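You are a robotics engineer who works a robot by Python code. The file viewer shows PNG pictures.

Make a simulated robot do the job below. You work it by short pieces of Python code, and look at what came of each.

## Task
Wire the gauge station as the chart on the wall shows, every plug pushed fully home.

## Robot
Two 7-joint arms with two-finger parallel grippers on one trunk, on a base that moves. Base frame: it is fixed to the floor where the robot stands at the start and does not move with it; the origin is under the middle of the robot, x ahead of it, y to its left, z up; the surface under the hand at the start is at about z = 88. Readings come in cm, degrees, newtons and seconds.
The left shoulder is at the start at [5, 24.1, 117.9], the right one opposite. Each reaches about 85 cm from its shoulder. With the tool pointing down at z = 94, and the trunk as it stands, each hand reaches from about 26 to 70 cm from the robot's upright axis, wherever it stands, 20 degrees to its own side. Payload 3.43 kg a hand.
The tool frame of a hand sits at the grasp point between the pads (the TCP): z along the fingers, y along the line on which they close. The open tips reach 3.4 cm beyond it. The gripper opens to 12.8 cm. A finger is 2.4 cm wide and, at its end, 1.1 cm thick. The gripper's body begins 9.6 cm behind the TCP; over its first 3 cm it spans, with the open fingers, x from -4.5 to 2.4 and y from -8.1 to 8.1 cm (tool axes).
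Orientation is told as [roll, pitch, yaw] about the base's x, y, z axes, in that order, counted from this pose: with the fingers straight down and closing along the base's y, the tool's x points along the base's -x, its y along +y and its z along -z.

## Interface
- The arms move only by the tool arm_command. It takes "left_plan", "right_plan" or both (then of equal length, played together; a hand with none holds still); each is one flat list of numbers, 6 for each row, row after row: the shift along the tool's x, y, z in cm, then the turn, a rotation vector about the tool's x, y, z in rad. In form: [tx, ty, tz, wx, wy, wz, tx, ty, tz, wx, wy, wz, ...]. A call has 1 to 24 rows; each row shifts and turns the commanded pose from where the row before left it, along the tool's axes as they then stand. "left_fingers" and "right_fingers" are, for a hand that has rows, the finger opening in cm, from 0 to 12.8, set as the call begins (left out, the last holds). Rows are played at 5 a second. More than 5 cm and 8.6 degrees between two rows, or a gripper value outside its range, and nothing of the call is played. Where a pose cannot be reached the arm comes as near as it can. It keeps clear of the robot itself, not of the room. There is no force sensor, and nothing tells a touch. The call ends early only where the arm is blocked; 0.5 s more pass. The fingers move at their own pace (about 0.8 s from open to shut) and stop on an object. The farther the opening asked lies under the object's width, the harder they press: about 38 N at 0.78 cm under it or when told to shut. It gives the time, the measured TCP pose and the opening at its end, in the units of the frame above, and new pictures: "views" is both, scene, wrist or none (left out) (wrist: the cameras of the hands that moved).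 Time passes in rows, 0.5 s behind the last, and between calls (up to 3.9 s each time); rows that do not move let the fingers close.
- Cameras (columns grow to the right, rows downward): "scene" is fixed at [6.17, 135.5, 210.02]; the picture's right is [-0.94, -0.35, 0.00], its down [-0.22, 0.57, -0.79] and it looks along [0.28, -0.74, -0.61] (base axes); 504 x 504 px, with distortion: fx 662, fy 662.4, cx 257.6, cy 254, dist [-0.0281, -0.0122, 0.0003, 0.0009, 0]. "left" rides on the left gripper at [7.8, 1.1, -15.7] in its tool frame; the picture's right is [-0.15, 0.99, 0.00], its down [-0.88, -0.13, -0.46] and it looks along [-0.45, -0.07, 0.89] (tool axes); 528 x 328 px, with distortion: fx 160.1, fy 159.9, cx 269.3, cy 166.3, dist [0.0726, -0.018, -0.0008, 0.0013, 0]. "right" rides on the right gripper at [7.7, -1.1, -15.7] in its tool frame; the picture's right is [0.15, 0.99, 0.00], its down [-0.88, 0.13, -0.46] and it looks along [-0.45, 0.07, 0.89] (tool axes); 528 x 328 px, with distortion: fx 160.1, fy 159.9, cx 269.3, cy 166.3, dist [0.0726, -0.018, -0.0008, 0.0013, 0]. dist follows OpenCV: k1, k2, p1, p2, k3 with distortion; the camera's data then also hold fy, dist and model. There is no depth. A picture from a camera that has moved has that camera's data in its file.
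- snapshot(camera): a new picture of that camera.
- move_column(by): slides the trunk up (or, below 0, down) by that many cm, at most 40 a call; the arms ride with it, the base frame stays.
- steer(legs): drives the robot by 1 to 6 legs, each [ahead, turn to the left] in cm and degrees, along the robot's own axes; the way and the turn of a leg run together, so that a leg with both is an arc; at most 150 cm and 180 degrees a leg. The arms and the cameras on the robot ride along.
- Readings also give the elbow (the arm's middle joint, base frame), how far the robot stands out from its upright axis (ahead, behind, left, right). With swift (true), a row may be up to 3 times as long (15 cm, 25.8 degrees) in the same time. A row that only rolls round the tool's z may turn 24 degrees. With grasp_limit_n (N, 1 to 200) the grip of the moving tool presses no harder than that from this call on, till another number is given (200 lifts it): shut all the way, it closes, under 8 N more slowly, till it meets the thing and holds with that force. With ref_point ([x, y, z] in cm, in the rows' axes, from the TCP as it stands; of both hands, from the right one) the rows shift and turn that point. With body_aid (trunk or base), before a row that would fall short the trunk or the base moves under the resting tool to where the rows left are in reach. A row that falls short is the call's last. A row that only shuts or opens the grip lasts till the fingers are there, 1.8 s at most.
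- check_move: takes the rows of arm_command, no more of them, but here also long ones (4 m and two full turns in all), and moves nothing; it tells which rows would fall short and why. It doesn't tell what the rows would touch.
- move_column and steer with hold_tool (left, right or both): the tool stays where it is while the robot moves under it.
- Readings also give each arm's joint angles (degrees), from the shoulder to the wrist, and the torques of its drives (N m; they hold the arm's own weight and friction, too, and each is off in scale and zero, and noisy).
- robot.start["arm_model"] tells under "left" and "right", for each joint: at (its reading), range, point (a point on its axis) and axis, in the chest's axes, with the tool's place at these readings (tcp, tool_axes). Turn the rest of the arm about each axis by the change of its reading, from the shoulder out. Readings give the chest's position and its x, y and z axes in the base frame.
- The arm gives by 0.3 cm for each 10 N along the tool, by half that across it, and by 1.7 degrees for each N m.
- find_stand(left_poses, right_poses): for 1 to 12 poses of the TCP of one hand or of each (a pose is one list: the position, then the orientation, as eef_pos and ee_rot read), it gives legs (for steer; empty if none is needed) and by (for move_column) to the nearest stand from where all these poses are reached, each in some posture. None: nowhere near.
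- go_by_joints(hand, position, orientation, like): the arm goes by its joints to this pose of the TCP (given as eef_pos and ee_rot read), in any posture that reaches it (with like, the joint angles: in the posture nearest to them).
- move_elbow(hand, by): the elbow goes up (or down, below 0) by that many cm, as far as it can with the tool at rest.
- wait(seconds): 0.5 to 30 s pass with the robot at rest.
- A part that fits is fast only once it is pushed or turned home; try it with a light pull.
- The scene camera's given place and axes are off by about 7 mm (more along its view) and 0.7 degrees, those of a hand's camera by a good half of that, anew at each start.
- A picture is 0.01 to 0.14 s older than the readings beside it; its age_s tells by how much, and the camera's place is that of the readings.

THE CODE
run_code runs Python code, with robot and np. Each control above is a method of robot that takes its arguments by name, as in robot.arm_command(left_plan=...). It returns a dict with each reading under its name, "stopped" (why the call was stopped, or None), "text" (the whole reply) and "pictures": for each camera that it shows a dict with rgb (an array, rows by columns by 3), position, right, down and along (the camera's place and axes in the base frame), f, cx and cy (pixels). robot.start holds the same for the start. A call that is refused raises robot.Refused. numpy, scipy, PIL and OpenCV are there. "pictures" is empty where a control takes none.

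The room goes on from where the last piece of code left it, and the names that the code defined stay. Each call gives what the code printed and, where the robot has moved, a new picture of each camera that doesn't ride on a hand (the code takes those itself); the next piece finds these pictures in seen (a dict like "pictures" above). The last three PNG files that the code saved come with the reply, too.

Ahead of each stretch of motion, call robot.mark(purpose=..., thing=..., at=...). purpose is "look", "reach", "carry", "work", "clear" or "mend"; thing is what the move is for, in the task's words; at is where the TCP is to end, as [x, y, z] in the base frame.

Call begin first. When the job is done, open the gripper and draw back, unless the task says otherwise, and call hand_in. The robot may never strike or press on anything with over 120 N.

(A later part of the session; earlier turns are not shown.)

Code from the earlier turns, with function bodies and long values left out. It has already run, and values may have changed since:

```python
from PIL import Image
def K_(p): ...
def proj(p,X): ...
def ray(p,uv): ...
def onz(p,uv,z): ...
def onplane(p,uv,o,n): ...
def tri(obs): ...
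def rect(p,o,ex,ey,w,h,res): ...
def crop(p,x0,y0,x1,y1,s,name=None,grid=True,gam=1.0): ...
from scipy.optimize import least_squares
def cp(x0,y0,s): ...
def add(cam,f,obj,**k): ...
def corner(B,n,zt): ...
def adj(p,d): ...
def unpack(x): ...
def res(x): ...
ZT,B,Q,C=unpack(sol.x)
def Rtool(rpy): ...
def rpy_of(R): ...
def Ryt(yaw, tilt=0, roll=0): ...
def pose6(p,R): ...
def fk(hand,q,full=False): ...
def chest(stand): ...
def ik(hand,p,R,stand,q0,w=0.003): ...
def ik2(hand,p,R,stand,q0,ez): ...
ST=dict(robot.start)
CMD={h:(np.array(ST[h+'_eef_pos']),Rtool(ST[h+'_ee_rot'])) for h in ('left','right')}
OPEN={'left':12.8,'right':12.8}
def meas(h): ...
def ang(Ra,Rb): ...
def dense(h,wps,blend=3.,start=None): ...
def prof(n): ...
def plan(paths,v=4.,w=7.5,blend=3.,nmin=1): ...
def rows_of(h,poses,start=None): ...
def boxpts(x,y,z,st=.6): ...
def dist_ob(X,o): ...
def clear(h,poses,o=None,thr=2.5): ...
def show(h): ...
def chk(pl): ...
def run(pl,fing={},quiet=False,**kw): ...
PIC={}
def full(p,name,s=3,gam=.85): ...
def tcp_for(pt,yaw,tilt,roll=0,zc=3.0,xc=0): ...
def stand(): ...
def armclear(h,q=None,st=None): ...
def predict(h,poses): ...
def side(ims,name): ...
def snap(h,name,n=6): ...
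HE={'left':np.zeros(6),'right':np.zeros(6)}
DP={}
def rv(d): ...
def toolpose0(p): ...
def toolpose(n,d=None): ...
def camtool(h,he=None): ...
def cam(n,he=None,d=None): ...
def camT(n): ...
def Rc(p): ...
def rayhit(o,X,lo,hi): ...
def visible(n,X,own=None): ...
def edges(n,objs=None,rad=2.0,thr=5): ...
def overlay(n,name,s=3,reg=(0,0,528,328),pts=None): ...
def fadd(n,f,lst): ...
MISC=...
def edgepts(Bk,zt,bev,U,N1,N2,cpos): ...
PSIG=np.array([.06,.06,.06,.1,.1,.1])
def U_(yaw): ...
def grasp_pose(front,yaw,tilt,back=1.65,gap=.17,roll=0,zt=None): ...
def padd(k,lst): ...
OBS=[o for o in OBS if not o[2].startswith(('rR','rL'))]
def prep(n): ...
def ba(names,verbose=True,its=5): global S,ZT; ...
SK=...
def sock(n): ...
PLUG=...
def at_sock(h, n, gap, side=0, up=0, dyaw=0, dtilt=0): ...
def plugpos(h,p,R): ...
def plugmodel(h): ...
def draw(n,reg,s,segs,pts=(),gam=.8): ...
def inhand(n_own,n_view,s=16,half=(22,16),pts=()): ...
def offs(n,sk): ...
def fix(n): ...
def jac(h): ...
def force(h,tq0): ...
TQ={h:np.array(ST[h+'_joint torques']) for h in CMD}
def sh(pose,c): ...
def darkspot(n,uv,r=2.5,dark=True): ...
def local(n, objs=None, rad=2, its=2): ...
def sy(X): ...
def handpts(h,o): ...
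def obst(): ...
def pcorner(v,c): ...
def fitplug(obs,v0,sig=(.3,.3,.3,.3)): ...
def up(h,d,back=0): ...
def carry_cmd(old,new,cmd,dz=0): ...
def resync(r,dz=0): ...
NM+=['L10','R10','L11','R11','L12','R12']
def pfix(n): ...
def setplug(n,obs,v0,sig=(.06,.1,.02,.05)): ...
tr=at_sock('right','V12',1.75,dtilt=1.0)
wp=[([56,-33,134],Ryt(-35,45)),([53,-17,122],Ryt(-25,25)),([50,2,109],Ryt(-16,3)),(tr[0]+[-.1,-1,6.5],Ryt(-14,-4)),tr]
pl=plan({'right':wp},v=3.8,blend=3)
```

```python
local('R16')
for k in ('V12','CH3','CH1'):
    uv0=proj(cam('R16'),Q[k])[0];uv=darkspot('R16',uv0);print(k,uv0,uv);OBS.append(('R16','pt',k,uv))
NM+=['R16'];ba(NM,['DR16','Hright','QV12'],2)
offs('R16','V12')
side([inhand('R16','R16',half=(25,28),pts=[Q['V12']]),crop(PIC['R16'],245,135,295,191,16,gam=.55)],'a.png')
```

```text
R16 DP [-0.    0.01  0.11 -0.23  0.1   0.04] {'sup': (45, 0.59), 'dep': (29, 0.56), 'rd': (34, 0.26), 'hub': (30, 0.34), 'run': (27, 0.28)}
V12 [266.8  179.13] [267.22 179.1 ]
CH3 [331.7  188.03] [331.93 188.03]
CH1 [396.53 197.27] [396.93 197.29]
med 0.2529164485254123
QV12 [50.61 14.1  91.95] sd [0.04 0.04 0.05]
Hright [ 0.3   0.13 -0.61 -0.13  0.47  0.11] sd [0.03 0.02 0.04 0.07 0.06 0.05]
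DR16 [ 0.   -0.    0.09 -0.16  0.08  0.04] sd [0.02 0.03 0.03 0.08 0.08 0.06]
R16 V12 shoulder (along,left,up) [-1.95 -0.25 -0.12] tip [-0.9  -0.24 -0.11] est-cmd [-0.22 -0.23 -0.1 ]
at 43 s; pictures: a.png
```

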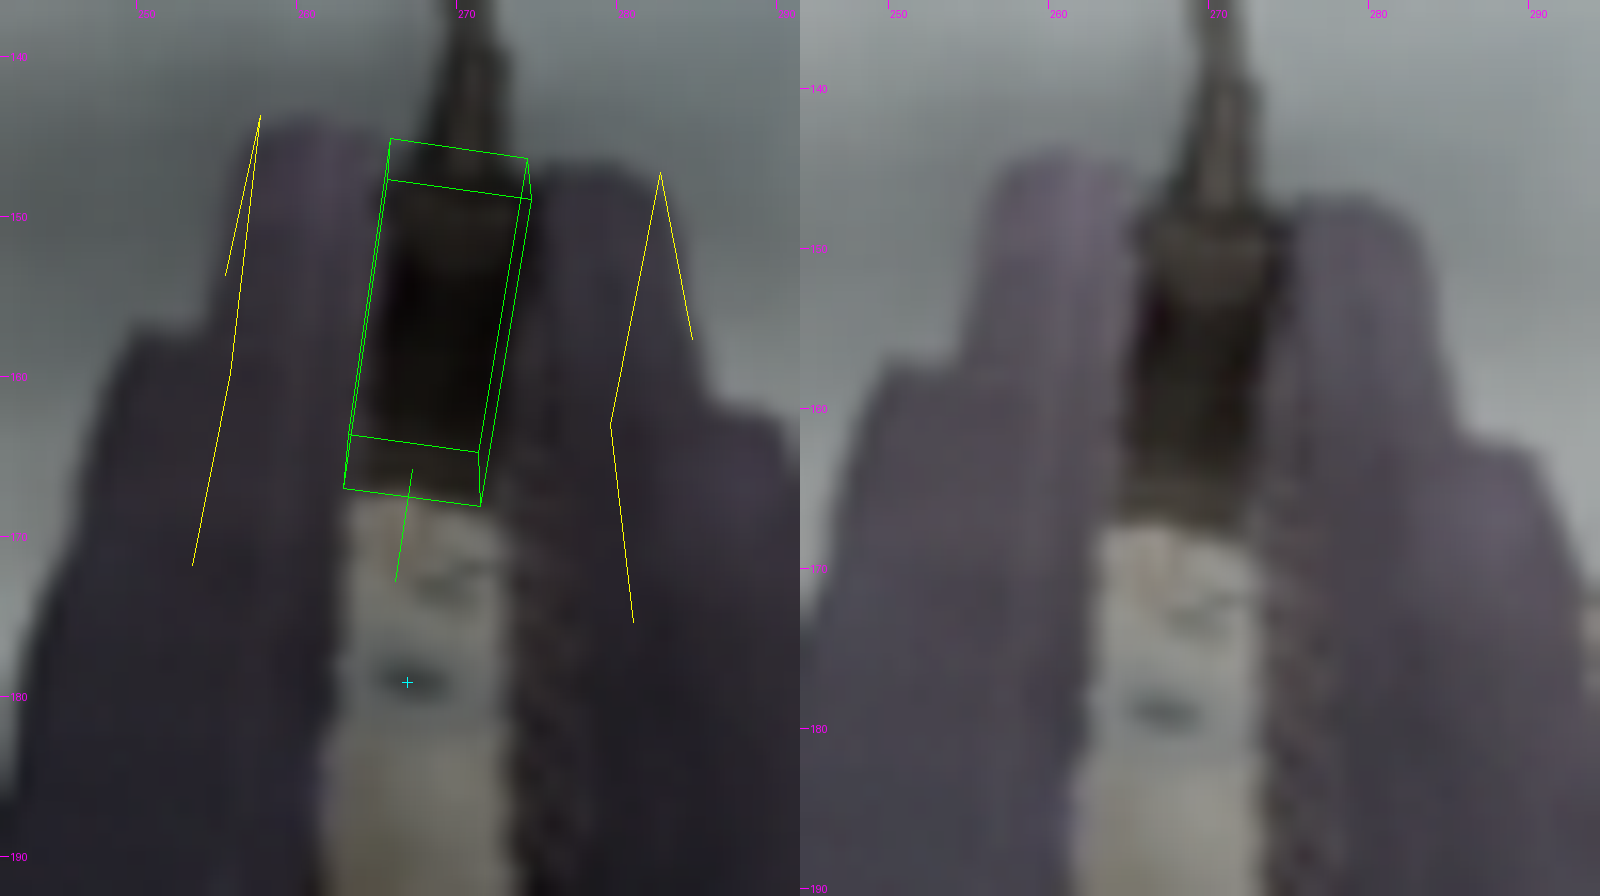

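```python
CNT=[20]
def look(h,sk=None,objs=None):
    CNT[0]+=1;n=h[0].upper()+str(CNT[0]);snap(h,n);local(n,objs)
    return (n,)+(offs(n,sk) if sk else ())
def enter(h,sk,n,thing,depth=.45,**kw):
    c_=fix(n);g=PLUG[h];TQ[h]=np.array(ST[h+'_joint torques']);INS[h]=(sk,c_,kw,thing)
    pl=plan({h:[sh(at_sock(h,sk,g['pin']+.3,**kw),c_),sh(at_sock(h,sk,g['pin']-depth,**kw),c_)]},v=.4,blend=.2,nmin=4)
    robot.mark(purpose='work',thing=thing,at=list(map(float,sh(at_sock(h,sk,0,**kw),c_)[0])))
    run(pl);F=force(h,TQ[h]);print('force',F,F@U_(sock(sk)[1]));n2,s_,t_=look(h,sk)
    return n2,F@U_(sock(sk)[1]),t_
def press(h,gap,v=.5):
    sk,c_,kw,thing=INS[h];run(plan({h:[sh(at_sock(h,sk,gap,**kw),c_)]},v=v,nmin=3));F=force(h,TQ[h]);print('force',F,F@U_(sock(sk)[1]))
    n2,s_,t_=look(h,sk);return n2,F@U_(sock(sk)[1]),s_
def pull(h,gap=.27):
    sk,c_,kw,thing=INS[h];robot.mark(purpose='work',thing='light pull: '+thing,at=list(map(float,sh(at_sock(h,sk,0,**kw),c_)[0])));return press(h,gap,.6)
INS={}
n,F,t_=enter('right','V12','R16','black plug into HUB 12 V',dtilt=1.0)
ims=[inhand(n,n,half=(20,25),pts=[Q['V12']])]
if F<6 and t_[0]>.25:
    n,F,s_=press('right',-.9);ims.append(inhand(n,n,half=(20,25),pts=[Q['V12']]))
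    if s_[0]>-.08:
        n,F,s_=pull('right');ims.append(inhand(n,n,half=(20,25),pts=[Q['V12']]))
side(ims,'a.png')
```

```text
right [48.27 14.62 95.06] [ -0.1   3.  -13.6] err [-0.59 -0.15  0.  ] [-0.03  0.31  0.33] open 1.16 q [101.3, -14.8, -103.5, 67.3, -70.2, 79.5, -87.7] elb [42.16, -14.07, 123.37] chest z 118.1
force [ 5.82  1.3  -5.41] 5.335416191386267
R21 DP [ 0.01  0.05 -0.   -0.08  0.04  0.01] {'sup': (42, 0.4), 'dep': (32, 0.2), 'rd': (30, 0.34), 'hub': (42, 0.43), 'run': (26, 0.39)}
R21 V12 shoulder (along,left,up) [-0.87  0.02  0.12] tip [0.18 0.02 0.13] est-cmd [-0.49 -0.21  0.02]
at 45 s; pictures: scene, a.png
```

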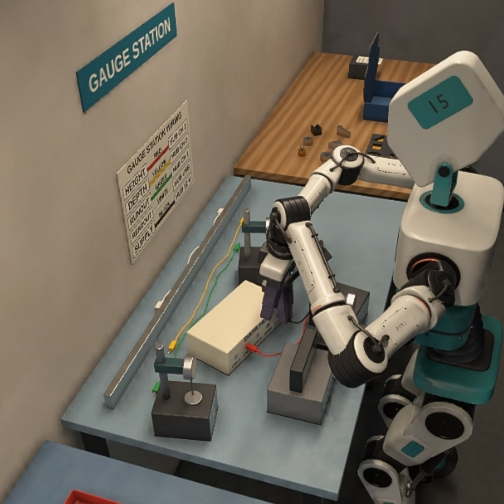

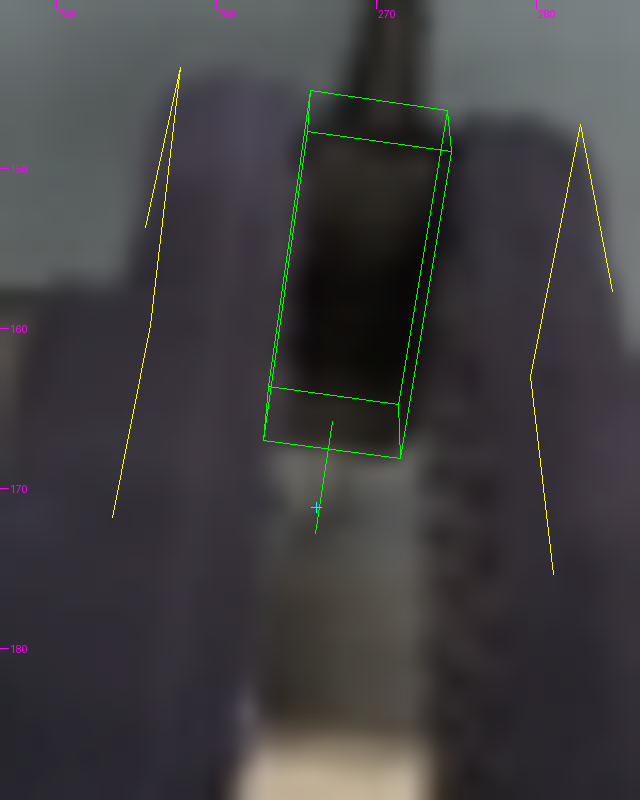

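```python
sk,c_,kw,thing=INS['right'];INS['right']=(sk,c_+[0,0,.15],kw,thing)
n,F,s_=press('right',.3,.3);ims=[inhand(n,n,half=(20,25),pts=[Q['V12']])]
if s_[0]>-.72:
    n,F,s_=press('right',-.95);ims.append(inhand(n,n,half=(20,25),pts=[Q['V12']]))
side(ims,'a.png')
```

```text
right [48.48 14.67 95.07] [ -0.3   3.4 -13.5] err [-0.67 -0.02 -0.14] [-0.13  0.75  0.44] open 1.16 q [101.2, -14.8, -103.4, 66.8, -70.0, 79.8, -88.2] elb [42.44, -14.61, 123.44] chest z 118.09
force [ 7.45  1.03 -1.11] 6.9866030592138495
R22 DP [ 0.05  0.01  0.05 -0.04  0.03 -0.03] {'sup': (40, 0.33), 'dep': (31, 0.2), 'rd': (30, 0.36), 'hub': (41, 0.4), 'run': (26, 0.61)}
R22 V12 shoulder (along,left,up) [-0.76  0.01  0.12] tip [0.29 0.02 0.13] est-cmd [-0.68 -0.22 -0.13]
at 46 s; pictures: scene, a.png
```

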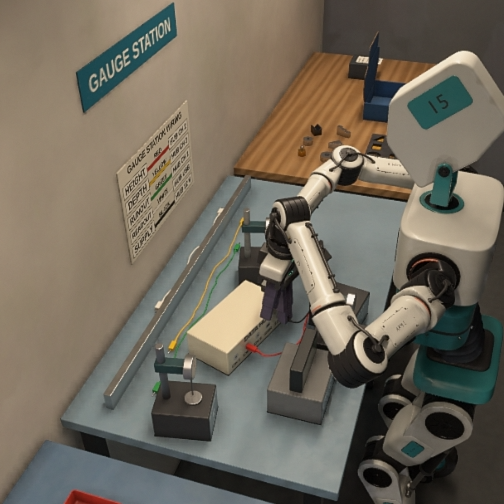

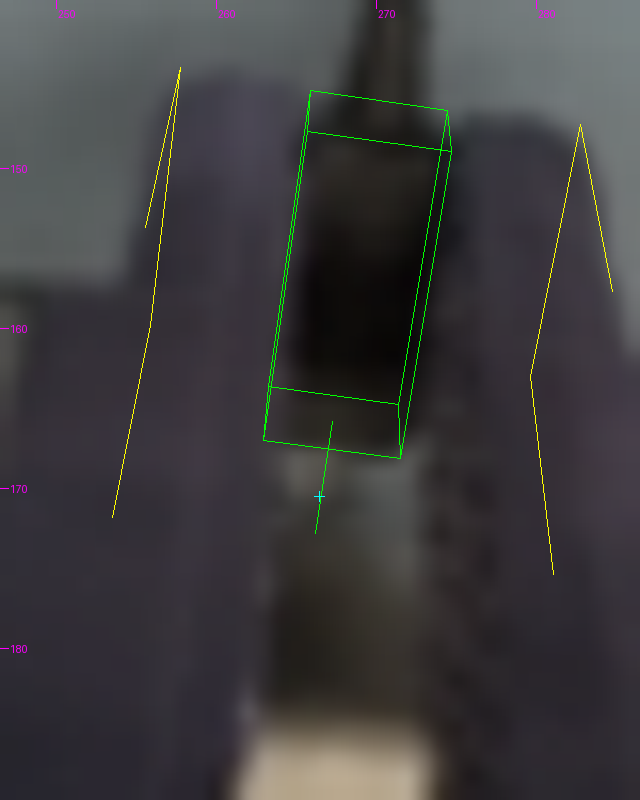

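```python
n,F,s_=press('right',-.25,.3);ims=[inhand(n,n,half=(20,25),pts=[Q['V12']])]
if s_[0]>-.5:
    n,F,s_=press('right',-1.05);ims.append(inhand(n,n,half=(20,25),pts=[Q['V12']]))
side(ims,'a.png')
```

```text
right [48.67 14.52 95.13] [ -0.2   3.8 -13.3] err [-1.02 -0.04 -0.08] [0.06 1.11 0.63] open 1.16 q [100.9, -14.7, -103.3, 66.1, -69.7, 80.0, -89.2] elb [42.61, -14.28, 123.2] chest z 118.09
force [12.2  -1.22 -0.95] 12.131753433491536
R23 DP [-0.05  0.03  0.02 -0.11  0.07 -0.08] {'sup': (40, 0.4), 'dep': (27, 0.19), 'rd': (31, 0.35), 'hub': (41, 0.32), 'run': (26, 0.38)}
R23 V12 shoulder (along,left,up) [-0.61  0.01  0.13] tip [0.44 0.02 0.13] est-cmd [-1.08 -0.22 -0.11]
at 46 s; pictures: scene, a.png
```

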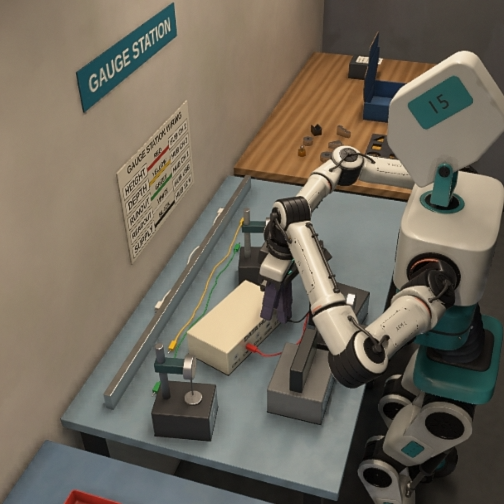

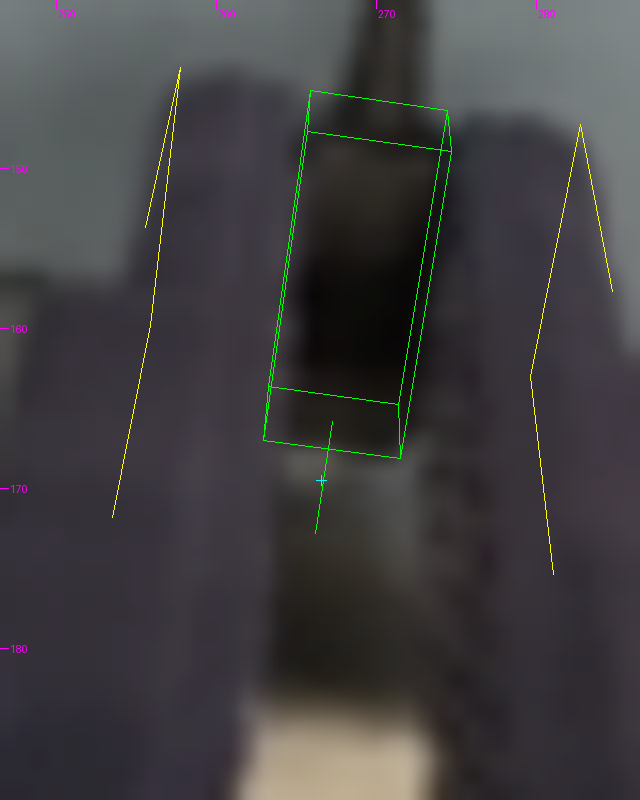

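```python
n,F,s_=press('right',-1.1,.3);ims=[inhand(n,n,half=(20,25),pts=[Q['V12']])]
side(ims,'a.png')
```

```text
right [49.25 14.41 95.09] [ -0.4   4.2 -13.4] err [-1.26  0.05 -0.12] [-0.03  1.55  0.54] open 1.16 q [100.5, -14.9, -103.3, 64.3, -69.4, 80.8, -90.7] elb [42.21, -14.42, 123.06] chest z 118.1
force [15.8   1.82 -1.77] 14.895065854258391
R24 DP [-0.04  0.04  0.06 -0.07  0.05 -0.04] {'sup': (40, 0.44), 'dep': (25, 0.26), 'rd': (29, 0.37), 'hub': (44, 0.21), 'run': (28, 0.77)}
R24 V12 shoulder (along,left,up) [-0.07 -0.04  0.14] tip [ 0.98 -0.03  0.13] est-cmd [-1.39 -0.27 -0.11]
at 47 s; pictures: scene, a.png
```

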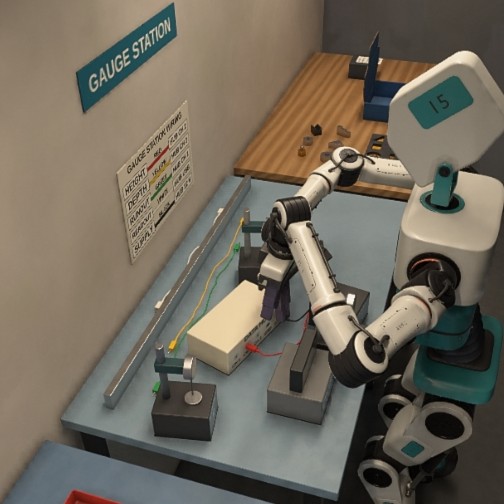

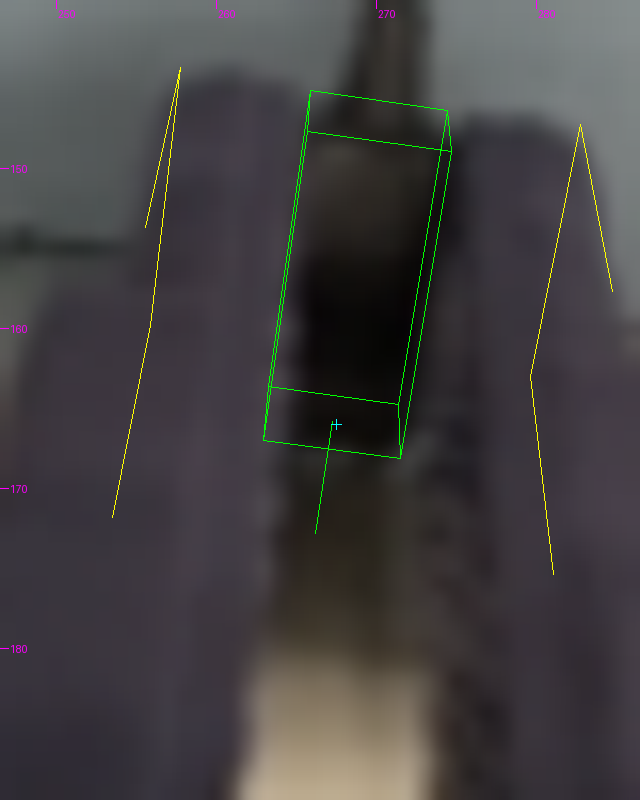

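```python
sk,c_,kw,thing=INS['right'];INS['right']=(sk,c_,dict(dtilt=2.0),thing)
n,F,s_=press('right',-1.7,.3);ims=[inhand(n,n,half=(20,25),pts=[Q['V12']])]
INS['right']=(sk,c_-[0,0,.05],dict(dtilt=.5),thing)
if s_[0]>-.1:
    n,F,s_=pull('right',.35);ims.append(inhand(n,n,half=(20,25),pts=[Q['V12']]))
side(ims,'a.png')
```

```text
right [49.75 14.07 94.93] [ -0.8   3.7 -13.5] err [-1.29 -0.16 -0.25] [-0.3   2.13  0.46] open 1.16 q [100.4, -15.2, -103.6, 63.1, -69.6, 81.3, -91.5] elb [42.3, -14.13, 122.96] chest z 118.17
force [19.72  4.48 -3.14] 18.063992646897507
R25 DP [-0.03  0.08  0.08 -0.1   0.07 -0.  ] {'sup': (41, 0.49), 'dep': (25, 0.43), 'rd': (28, 0.38), 'hub': (33, 0.67), 'run': (27, 0.47)}
R25 V12 shoulder (along,left,up) [ 0.51 -0.13  0.13] tip [ 1.57 -0.13  0.13] est-cmd [-1.41 -0.36 -0.12]
right [49.48 14.09 94.93] [ -0.3   2.1 -13.8] err [ 0.35 -0.61 -0.24] [-0.55 -1.    0.13] open 1.16 q [101.2, -14.6, -103.6, 66.3, -71.0, 80.0, -88.6] elb [42.73, -14.37, 123.32] chest z 118.2
force [-8.84  3.91 -0.08] -9.523619322938297
R26 DP [-0.    0.1   0.09 -0.12  0.1  -0.05] {'sup': (35, 0.7), 'dep': (25, 0.37), 'rd': (29, 0.37), 'hub': (33, 0.62), 'run': (27, 0.29)}
R26 V12 shoulder (along,left,up) [ 0.41 -0.14  0.1 ] tip [ 1.46 -0.14  0.13] est-cmd [ 0.54 -0.37 -0.1 ]
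at 50 s; pictures: scene, a.png
```

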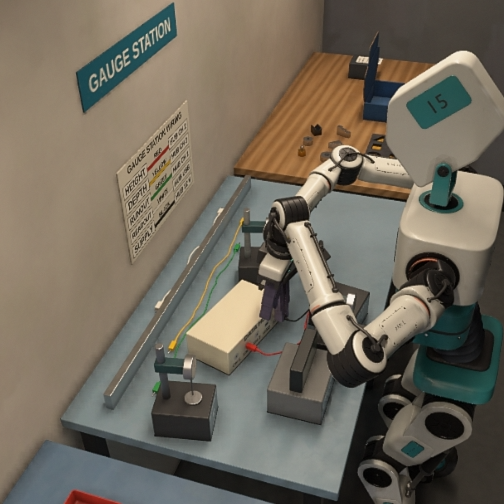

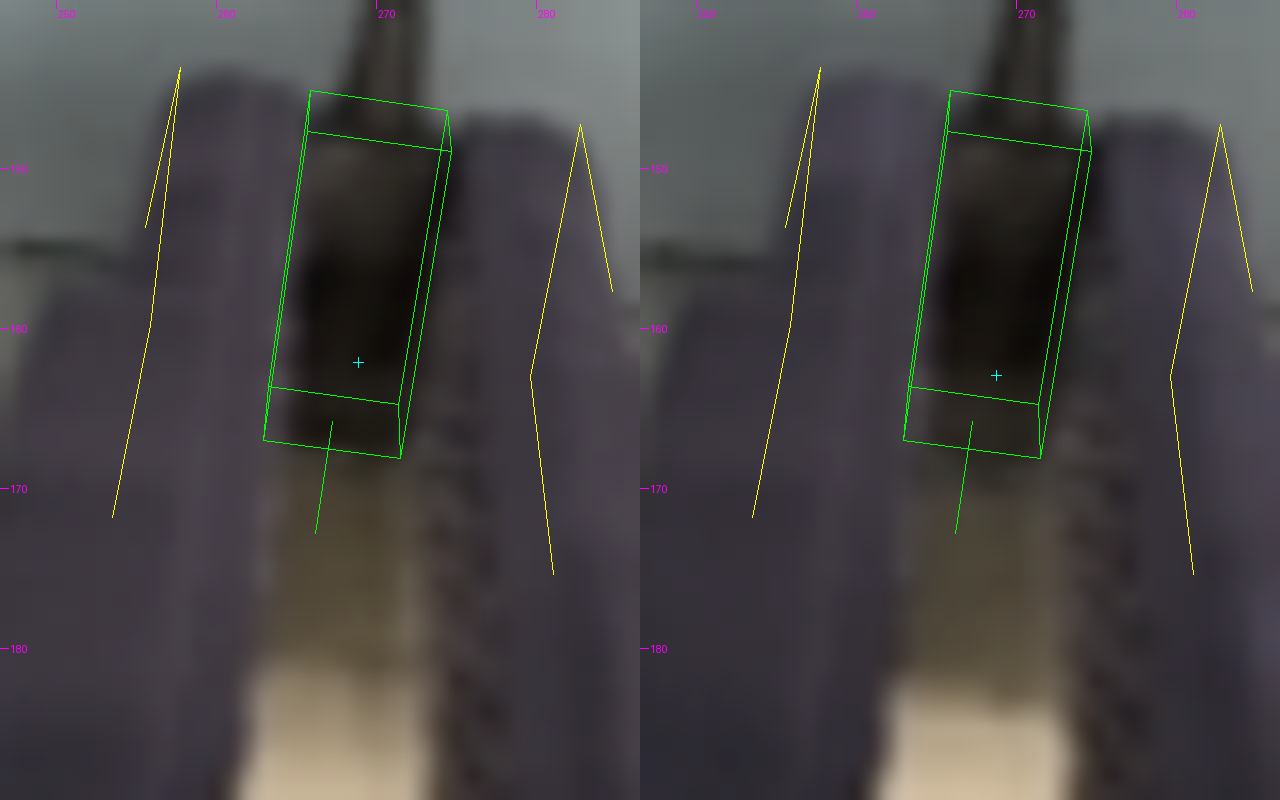

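```python
HE_BA={h:HE[h].copy() for h in HE};B_BA={k:v.copy() for k,v in B.items()};Q_BA={k:v.copy() for k,v in Q.items()}
REL={}
for k,o in SK.items():
    if k in Q: b=B[o];REL[k]=rv([0,0,-b[2]])@(Q[k]-[b[0],b[1],0])
    else: REL[k]=np.array([0,0,Q['CH3'][2]])
print(REL)
def sockpt(k,b=None): b=B[SK[k]] if b is None else b;return rv([0,0,b[2]])@REL[k]+[b[0],b[1],0]
def syncQ():
    for k in SK: Q[k]=sockpt(k)
syncQ()
PO={}
def refit(names,objs,rad=4,sig=(1,1,3)):
    # poses of the named devices and of these pictures, all else fixed
    b0={o:B[o][:3].copy() for o in objs}
    for n in names: DP.setdefault(n,np.zeros(6))
    for r_ in (rad,min(rad,2.),1.5):
        PR={}
        for n in names: edges(n,None,r_);PR[n]=prep(n)
        def f(x):
            Bx=dict(B)
            for i,o in enumerate(objs): Bx[o]=np.concatenate([x[3*i:3*i+3],B[o][3:]])
            r=[];pr=[(x[3*i:3*i+3]-b0[o])/sig for i,o in enumerate(objs)]
            for j,n in enumerate(names):
                d=x[3*len(objs)+6*j:][:6];q=cam(n,None,d);pr.append(d/PSIG)
                r+=[((proj(q,edgepts(Bx[o],ZT,MISC['bev'][0],U,N1,N2,q['position']))-uv)*nr).sum(1)/sg for o,(U,N1,N2,uv,nr,sg) in PR[n].items()]
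                pr+=[(proj(q,sockpt(k,Bx[SK[k]]))[0]-uv)/.2 for k,uv in PO.get(n,{}).items()]
            r=np.concatenate(r);c_=2.5 if r_>2 else 1.2
            return np.concatenate([np.sign(r)*c_*np.sqrt(np.log1p((r/c_)**2))]+pr)
        x=least_squares(f,np.concatenate([B[o][:3] for o in objs]+[DP[n] for n in names]),x_scale=.1).x
        for i,o in enumerate(objs): B[o][:3]=x[3*i:3*i+3]
        for j,n in enumerate(names): DP[n]=x[3*len(objs)+6*j:][:6]
        syncQ()
    for o in objs: print(o,B[o][:3],'moved',B[o][:3]-B_BA[o][:3])
    for n in names:
        q=cam(n);print(n,'DP',DP[n],{o:(len(uv),round(float(np.median(np.abs(((proj(q,edgepts(B[o],ZT,MISC['bev'][0],U,N1,N2,q['position']))-uv)*nr).sum(1)))),2)) for o,(U,N1,N2,uv,nr,sg) in PR[n].items()})
def spots(n,ks,r=2.5):
    for k in ks:
        uv0=proj(cam(n),Q[k])[0];uv=darkspot(n,uv0,r);print(k,uv0,uv-uv0);PO.setdefault(n,{})[k]=uv
snap('left','L27')
refit(['R26','L27'],['hub']);spots('R26',['CH3','CH1']);refit(['R26','L27'],['hub'],1.5)
offs('R26','V12')
overlay('R26','a.png');crop(PIC['L27'],150,100,280,200,10,'b.png')
```

```text
{'CH1': array([-0.01,  9.18, 91.95]), 'CH2': array([-0.01,  4.61, 91.95]), 'CH3': array([-0.02,  0.02, 91.95]), 'USB': array([-0.01, -4.61, 91.95]), 'V12': array([-0.02, -9.2 , 91.95]), 'runs': array([-0.01,  0.03, 91.95]), 'heis': array([-0.01, -0.01, 91.95]), 'deps': array([ 0.  ,  0.  , 91.95]), 'rds': array([ 0.  ,  0.  , 91.95]), 'sups': array([ 0.  ,  0.  , 91.95])}
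hub [ 53.13  22.9  -12.04] moved [ 0.3  -0.13  1.88]
R26 DP [ 0.    0.1   0.1  -0.12  0.06 -0.07] {'sup': (38, 0.82), 'dep': (25, 0.32), 'rd': (29, 0.39), 'hub': (42, 0.15), 'run': (27, 0.34)}
L27 DP [-0.08  0.03  0.04  0.05  0.08 -0.09] {'sup': (33, 0.13), 'dep': (22, 0.21), 'rd': (52, 0.76), 'hub': (71, 0.25), 'run': (65, 0.28), 'disp': (34, 0.1)}
CH3 [334.93 174.14] [-1.14  0.09]
CH1 [403.31 181.58] [-0.76 -0.18]
hub [ 53.12  22.79 -11.78] moved [ 0.28 -0.24  2.14]
R26 DP [ 0.01  0.12  0.09 -0.17  0.1  -0.06] {'sup': (39, 0.77), 'dep': (25, 0.25), 'rd': (29, 0.39), 'hub': (42, 0.21), 'run': (27, 0.42)}
L27 DP [-0.08  0.01  0.03  0.04  0.07 -0.11] {'sup': (33, 0.11), 'dep': (22, 0.24), 'rd': (52, 0.78), 'hub': (71, 0.31), 'run': (64, 0.31), 'disp': (34, 0.11)}
R26 V12 shoulder (along,left,up) [-0.26  0.04  0.1 ] tip [0.8  0.01 0.12] est-cmd [ 0.54 -0.37 -0.1 ]
at 50 s; pictures: a.png, b.png
```

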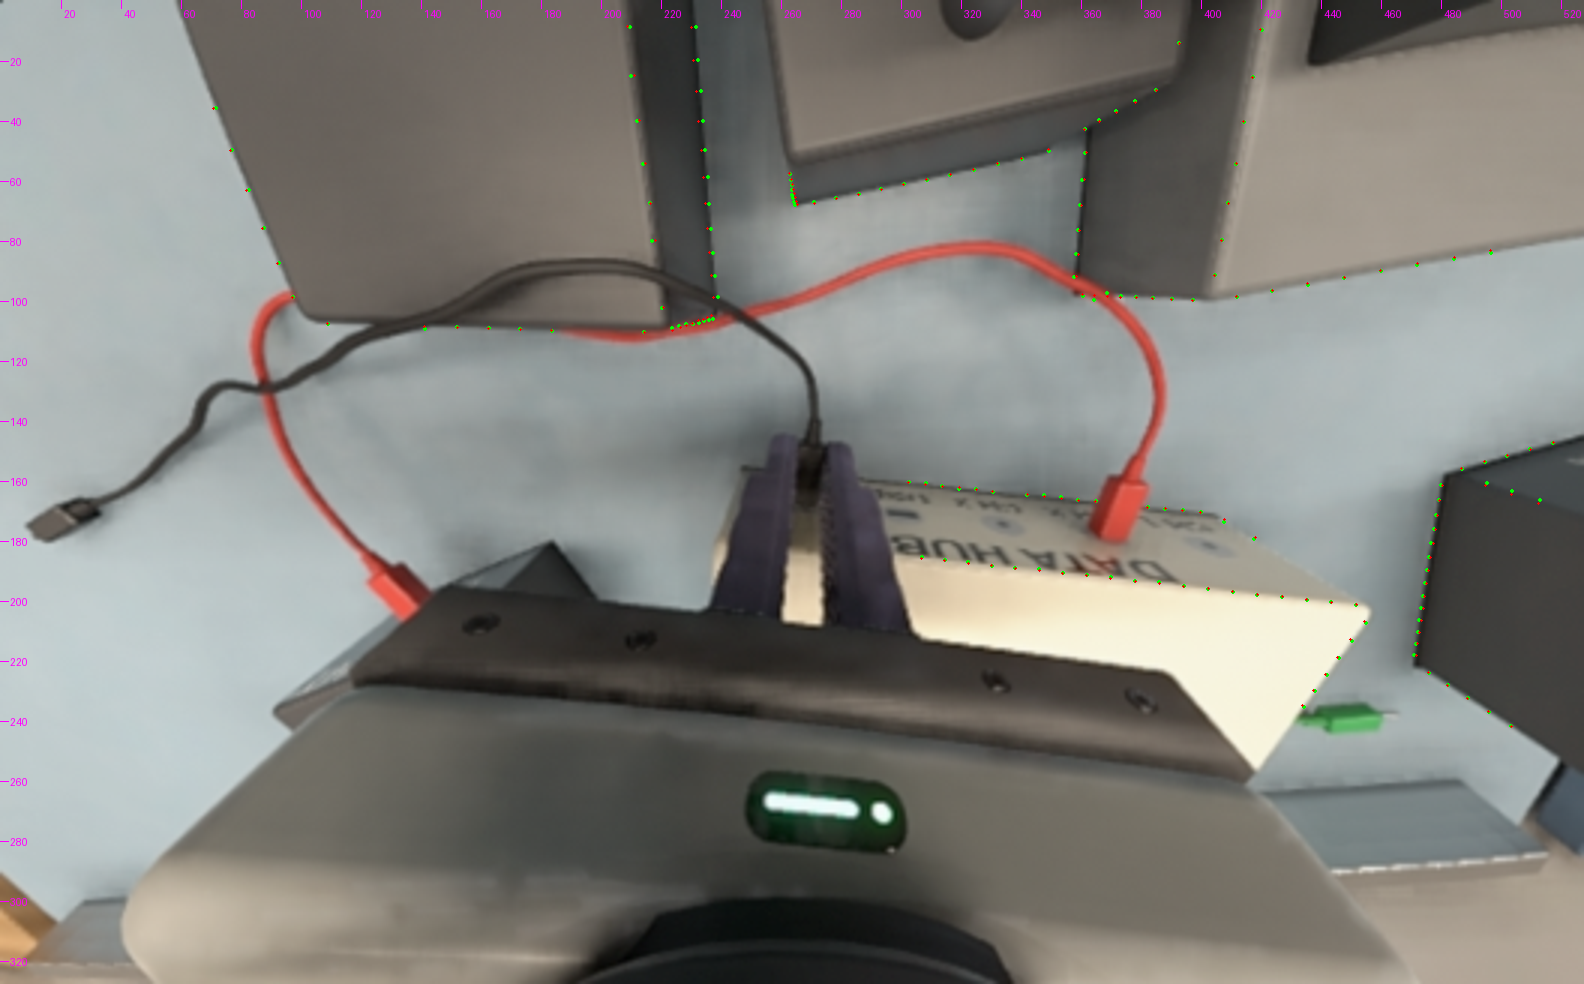

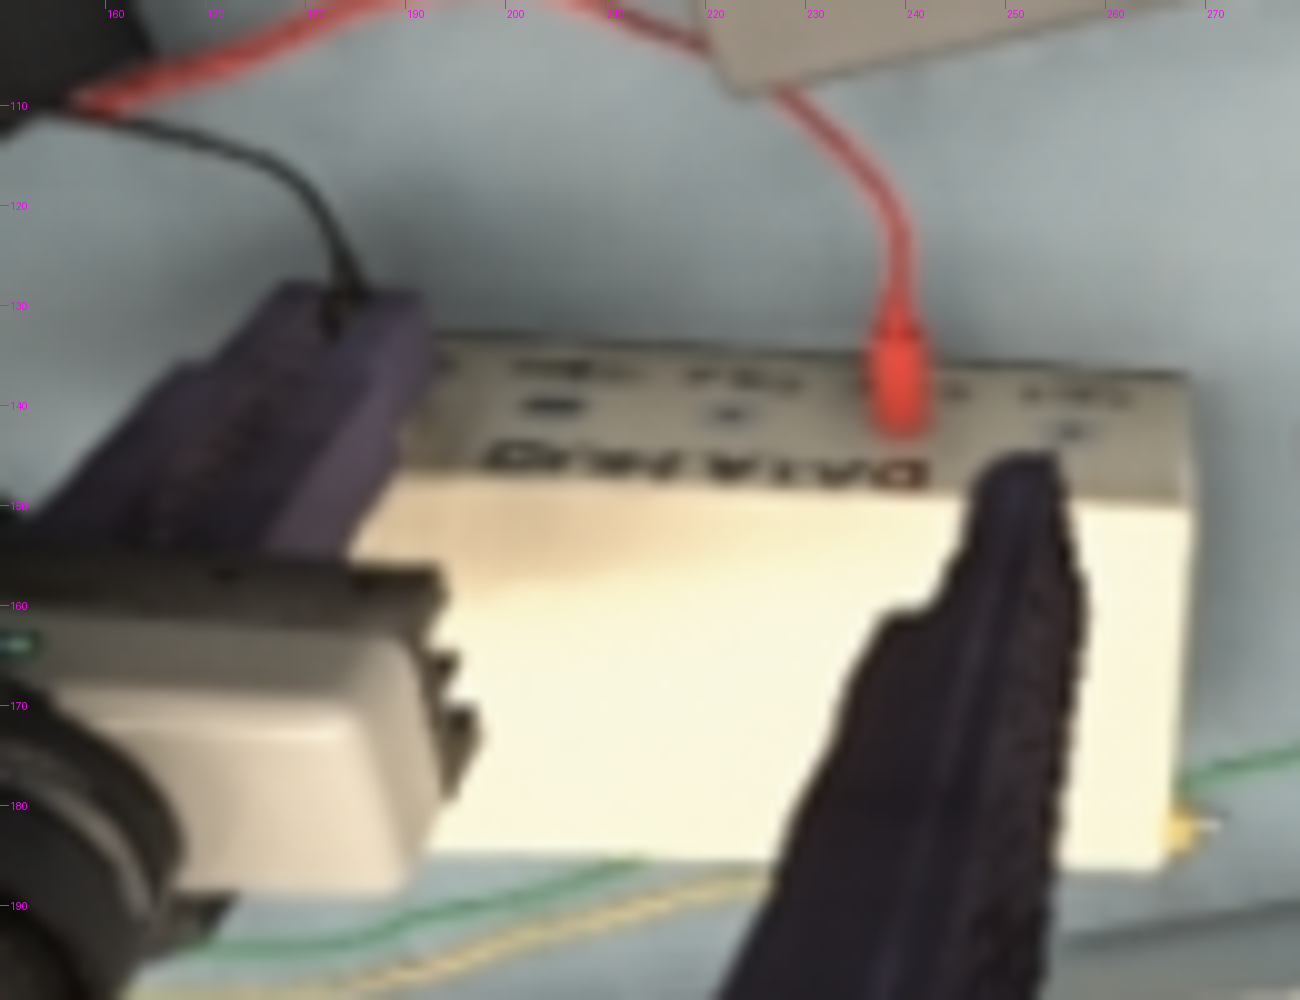

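```python
hub_now=B['hub'].copy()
for n,b0 in [('R16',B_BA['hub']),('R21',B_BA['hub']),('R22',B_BA['hub']),('R23',B_BA['hub']),('R24',B_BA['hub']),('R25',hub_now),('R26',hub_now)]:
    B['hub']=b0.copy();syncQ();PO.pop(n,None)
    import io,contextlib
    with contextlib.redirect_stdout(io.StringIO()):
        refit([n],['hub'],2);spots(n,['CH3','CH1','USB'] if n!='R16' else ['CH3','CH1','V12'],3.5);PO[n].pop('USB',None);refit([n],['hub'],1.5)
    print(B['hub'][:3]-B_BA['hub'][:3],end=' ');offs(n,'V12')
B['hub']=hub_now;syncQ()
def enh(n,reg,s):
    a=PIC[n]['f32'][reg[1]:reg[3],reg[0]:reg[2]];a=np.clip(a/np.percentile(a,97),0,1)**.6
    return Image.fromarray((a*255).astype(np.uint8)).resize((a.shape[1]*s,a.shape[0]*s),Image.BICUBIC)
snap('right','R26b',30)
side([enh(n,(258,158,280,180),20) for n in ('R23','R24','R25','R26b')],'a.png')
```

```text
[ 0.01  0.03 -0.06] R16 V12 shoulder (along,left,up) [-1.95 -0.28 -0.11] tip [-0.89 -0.27 -0.09] est-cmd [-0.22 -0.23 -0.09]
[-0.06  0.02 -0.31] R21 V12 shoulder (along,left,up) [-0.77  0.01  0.11] tip [0.29 0.03 0.13] est-cmd [-0.49 -0.21  0.02]
[-0.07  0.01 -0.21] R22 V12 shoulder (along,left,up) [-0.67  0.02  0.11] tip [0.39 0.03 0.12] est-cmd [-0.69 -0.21 -0.14]
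[-0.05  0.02 -0.15] R23 V12 shoulder (along,left,up) [-0.55  0.    0.13] tip [0.51 0.02 0.12] est-cmd [-1.09 -0.22 -0.12]
[-0.03 -0.06  0.08] R24 V12 shoulder (along,left,up) [-0.08  0.03  0.13] tip [0.98 0.04 0.12] est-cmd [-1.4  -0.26 -0.12]
[ 0.26 -0.26  1.98] R25 V12 shoulder (along,left,up) [-0.11  0.05  0.12] tip [0.94 0.02 0.12] est-cmd [-1.42 -0.32 -0.12]
[ 0.27 -0.27  2.04] R26 V12 shoulder (along,left,up) [-0.23  0.07  0.09] tip [0.82 0.03 0.11] est-cmd [ 0.53 -0.38 -0.11]
at 50 s; pictures: a.png
```

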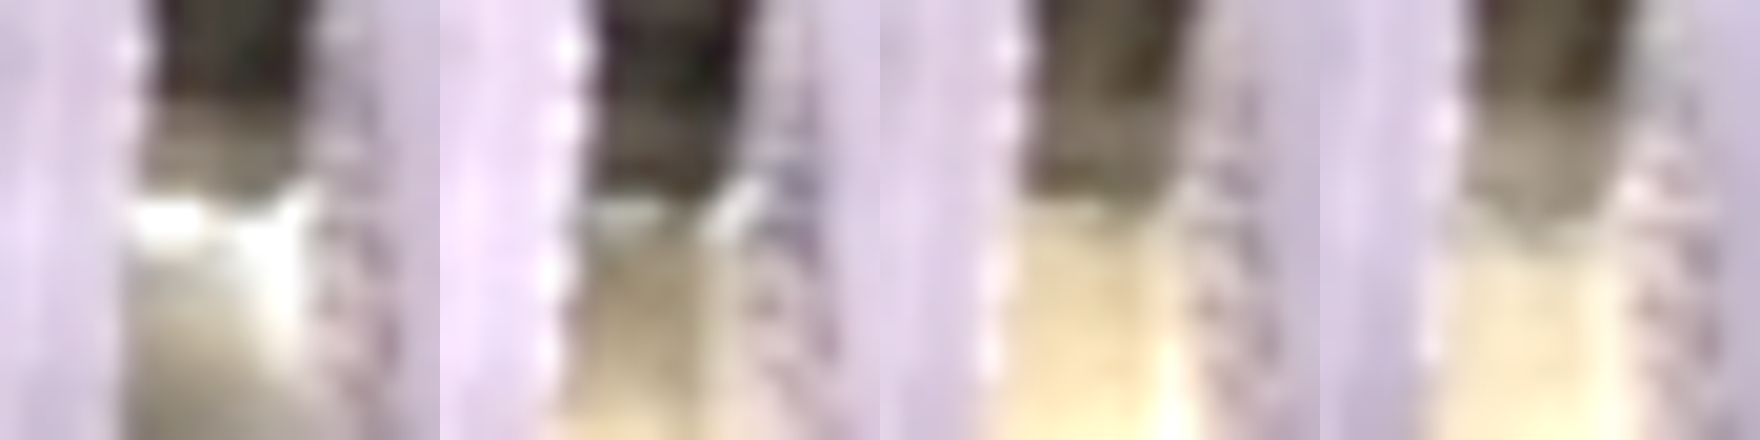

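```python
from scipy.spatial import cKDTree
def handdist(pl_,pr_,ol=None,orr=None):
    a_=np.vstack(list(handpts('left',OPEN['left'] if ol is None else ol).values()))@pl_[1].T+pl_[0];b_=np.vstack(list(handpts('right',OPEN['right'] if orr is None else orr).values()))@pr_[1].T+pr_[0]
    return round(float(cKDTree(a_).query(b_)[0].min()),1)
def steady_pose(xy,dz,yaw=-102,tilt=25):
    R=Ryt(yaw,tilt);return np.array([xy[0],xy[1],ZT+B['hub'][5]+dz])-R@[1.15,0,3.4],R
sp=(61.5,17.5)
pl=plan({'left':[([55,31,113],Ryt(-60,18)),steady_pose(sp,5),steady_pose(sp,.5)]},v=3.5);OPEN['left']=0.;chk(pl);predict('left',pl['left'])
print([handdist(p,CMD['right']) for p in pl['left']])
```

```text
rows 17
every row is in reach
left {('finger', 'hub'): (0.48, 16)}
pred left [ 93.  42. -89.  76. 115. -83. -68.] 0.0 [ 38.  43. 120.] {}
[12.2, 11.6, 11.0, 10.4, 10.0, 9.7, 9.4, 9.0, 8.4, 6.8, 5.0, 4.0, 3.9, 4.5, 3.9, 1.8, 1.5]
at 50 s; pictures: scene
```

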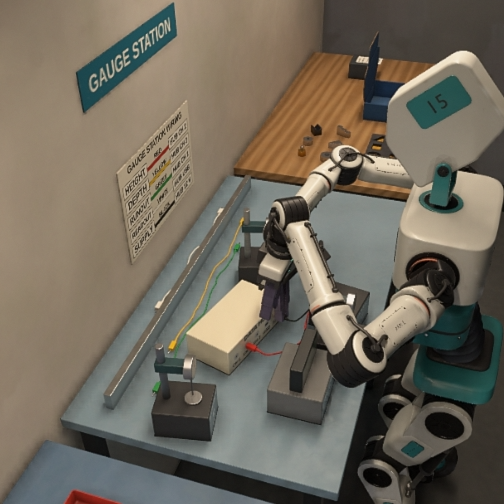

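```python
sp=(63,19)
INS['right']=('V12',-np.array([-.22,-.0,0])@rv([0,0,-12]).T+.3*U_(78)+[0,0,.2],dict(dtilt=1.5),'black plug into HUB 12 V')
sk,c_,kw,thing=INS['right'];neutral=sh(at_sock('right','V12',.1,**kw),c_);print(neutral[0],toolpose('R26')[0],CMD['right'][0])
pl=plan({'left':[([56,32,113],Ryt(-60,20)),steady_pose(sp,5,tilt=30),steady_pose(sp,.6,tilt=30)],'right':[neutral]},v=3.5)
pl['left']+=[steady_pose(sp,d,tilt=30) for d in (.1,-.3,-.65)];pl['right']+=[neutral]*3
chk(pl);d=[handdist(a_,b_) for a_,b_ in zip(pl['left'],pl['right'])];print(d)
if min(d)>2.5:
    TQ['left']=np.array(ST['left_joint torques'])
    robot.mark(purpose='work',thing='steady the hub',at=list(map(float,pl['left'][-1][0])))
    run(pl,{'left':0});print(ST['left_joint torques'],force('right',TQ['right']))
    n,_,_=look('right','V12');full(snap('left','L28'),'a.png')
```

```text
[49.94 14.36 95.14] [49.53 14.25 95.03] [49.13 14.7  95.17]
rows 20
every row is in reach
left {('finger', 'hub'): (-0.68, 19)}
right {('finger', 'hub'): (0.18, 19)}
[12.2, 11.8, 11.3, 10.9, 10.7, 10.6, 10.4, 10.0, 9.5, 8.1, 6.6, 5.6, 5.4, 5.9, 5.6, 4.4, 4.3, 4.3, 4.3, 4.3]
left [63.01 19.55 99.6 ] [   0.4  -30.4 -102.1] err [-0.14 -0.14  0.97] [-0.46 -0.25  0.1 ] open 0.0 q [89.7, 41.4, -86.9, 68.2, 118.1, -84.6, -75.9] elb [37.88, 43.19, 118.36] chest z 118.43
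right [49.44 14.04 94.94] [ -0.6   2.5 -11.7] err [-0.5  -0.32 -0.2 ] [-0.53  0.41  0.11] open 1.16 q [100.5, -15.0, -103.7, 65.1, -71.0, 80.4, -91.5] elb [42.38, -14.25, 123.46] chest z 118.43
[8.81, -0.15, 0.8, -0.64, -1.49, 0.18, -0.09] [2.7  2.56 0.95]
R27 DP [-0.03  0.11  0.03 -0.17  0.1   0.03] {'sup': (41, 0.39), 'dep': (28, 0.38), 'rd': (30, 0.37), 'hub': (43, 0.27), 'hei': (2, 0.57), 'run': (26, 0.68)}
R27 V12 shoulder (along,left,up) [-0.34  0.    0.1 ] tip [0.72 0.01 0.12] est-cmd [-0.46 -0.29 -0.1 ]
at 54 s; pictures: scene, a.png
```

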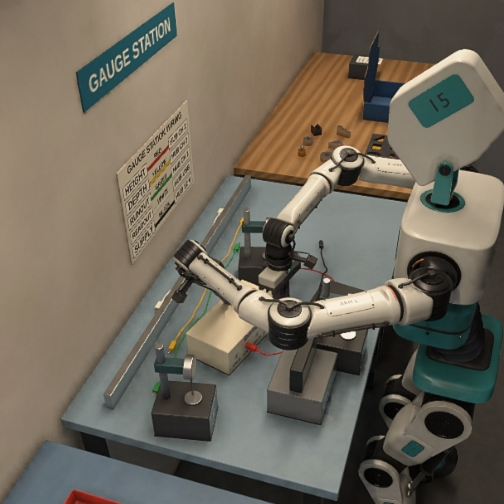

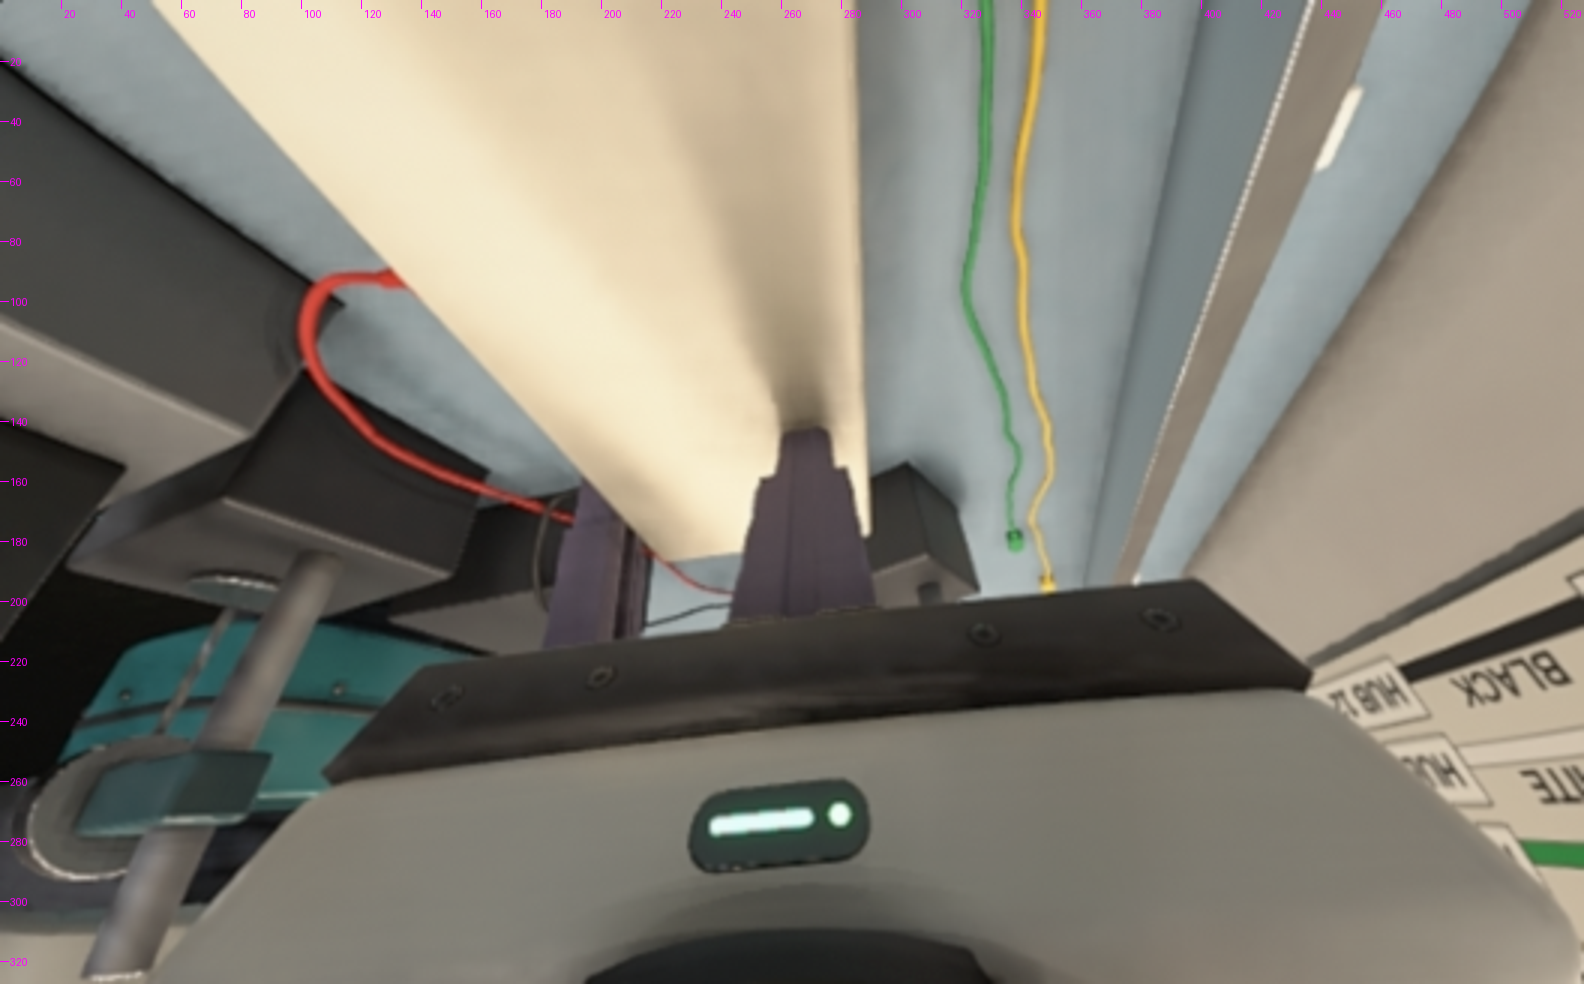

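```python
robot.mark(purpose='work',thing='black plug into HUB 12 V',at=list(map(float,neutral[0])))
n,F,s_=press('right',-1.7,.5)
with contextlib.redirect_stdout(io.StringIO()):
    refit([n],['hub'],2);spots(n,['CH3','CH1'],3.5);refit([n],['hub'],1.5)
print(B['hub'][:3]-B_BA['hub'][:3]);offs(n,'V12');snap('right','R28b',30)
side([enh(m,(256,140,282,180),18) for m in ('R16','R24','R26b','R27','R28b')],'a.png')
```

```text
right [50.09 13.86 95.08] [ -1.    4.4 -11. ] err [-1.61 -0.13 -0.06] [-0.54  2.35  0.84] open 1.16 q [99.4, -15.4, -103.3, 61.3, -69.8, 82.2, -95.3] elb [42.28, -14.32, 122.76] chest z 118.4
force [26.36  6.5  -6.68] 24.477023224426638
R28 DP [-0.08  0.1  -0.02 -0.04 -0.06 -0.03] {'sup': (37, 0.37), 'dep': (23, 0.7), 'rd': (27, 0.34), 'hub': (44, 0.43), 'hei': (4, 0.51), 'run': (27, 0.47)}
R28 V12 shoulder (along,left,up) [ 0.13 -0.08  0.11] tip [ 1.18 -0.07  0.1 ] est-cmd [-1.79 -0.38 -0.09]
[ 0.36 -0.38  2.76]
R28 V12 shoulder (along,left,up) [-0.07  0.04  0.11] tip [0.99 0.04 0.1 ] est-cmd [-1.79 -0.37 -0.09]
at 55 s; pictures: scene
```

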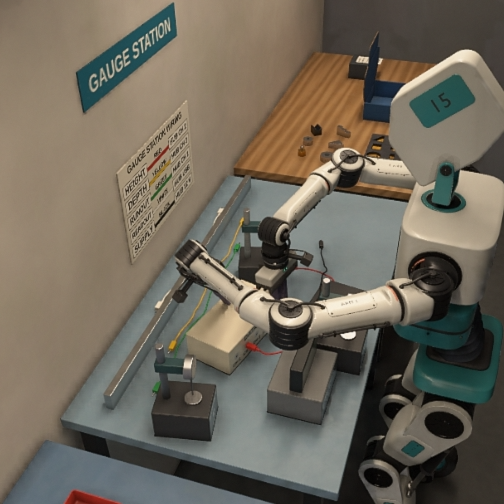

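```python
side([enh(m,(256,135,282,180),14) for m in ('R16','R24','R26b','R27','R28b')],'cmp.png')
for m in ('R13','R16','R21','R24','R25','R26b','R27','R28b'):
    g_=PIC[m]['f32'].mean(2);print(m,np.round(g_[136:152,270:273].mean(1)).astype(int),np.round(g_[164:175,266:270].mean(1)).astype(int))
```

```text
R13 [44 43 42 37 32 34 34 34 34 33 31 26 27 44 60 62] [ 80  83  80  78 112 125 126 128 109 120 136]
R16 [43 44 43 37 27 27 27 25 24 25 26 22 13 14 19 17] [15 21 20 31 68 82 82 79 79 71 77]
R21 [49 47 45 36 28 29 29 28 27 28 27 23 15 18 27 25] [14 22 23 28 56 68 62 54 46 49 51]
R24 [49 48 48 41 32 34 34 33 32 32 32 27 19 22 26 24] [ 9  8  6 10 24 21 19 19 19 20 23]
R25 [52 50 50 41 34 38 38 37 36 36 34 28 21 25 27 25] [16 16 13 16 32 35 41 44 44 45 48]
R26b [46 45 42 35 29 31 31 30 30 31 31 26 18 21 24 23] [21 25 25 24 26 32 37 45 47 47 49]
R27 [58 56 54 45 37 40 40 40 39 40 40 34 22 24 30 28] [22 26 26 29 41 34 31 36 40 41 43]
R28b [60 59 57 48 39 42 42 42 42 42 41 35 23 27 34 32] [19 17 13 21 47 46 50 53 54 54 58]
at 55 s; pictures: cmp.png
```

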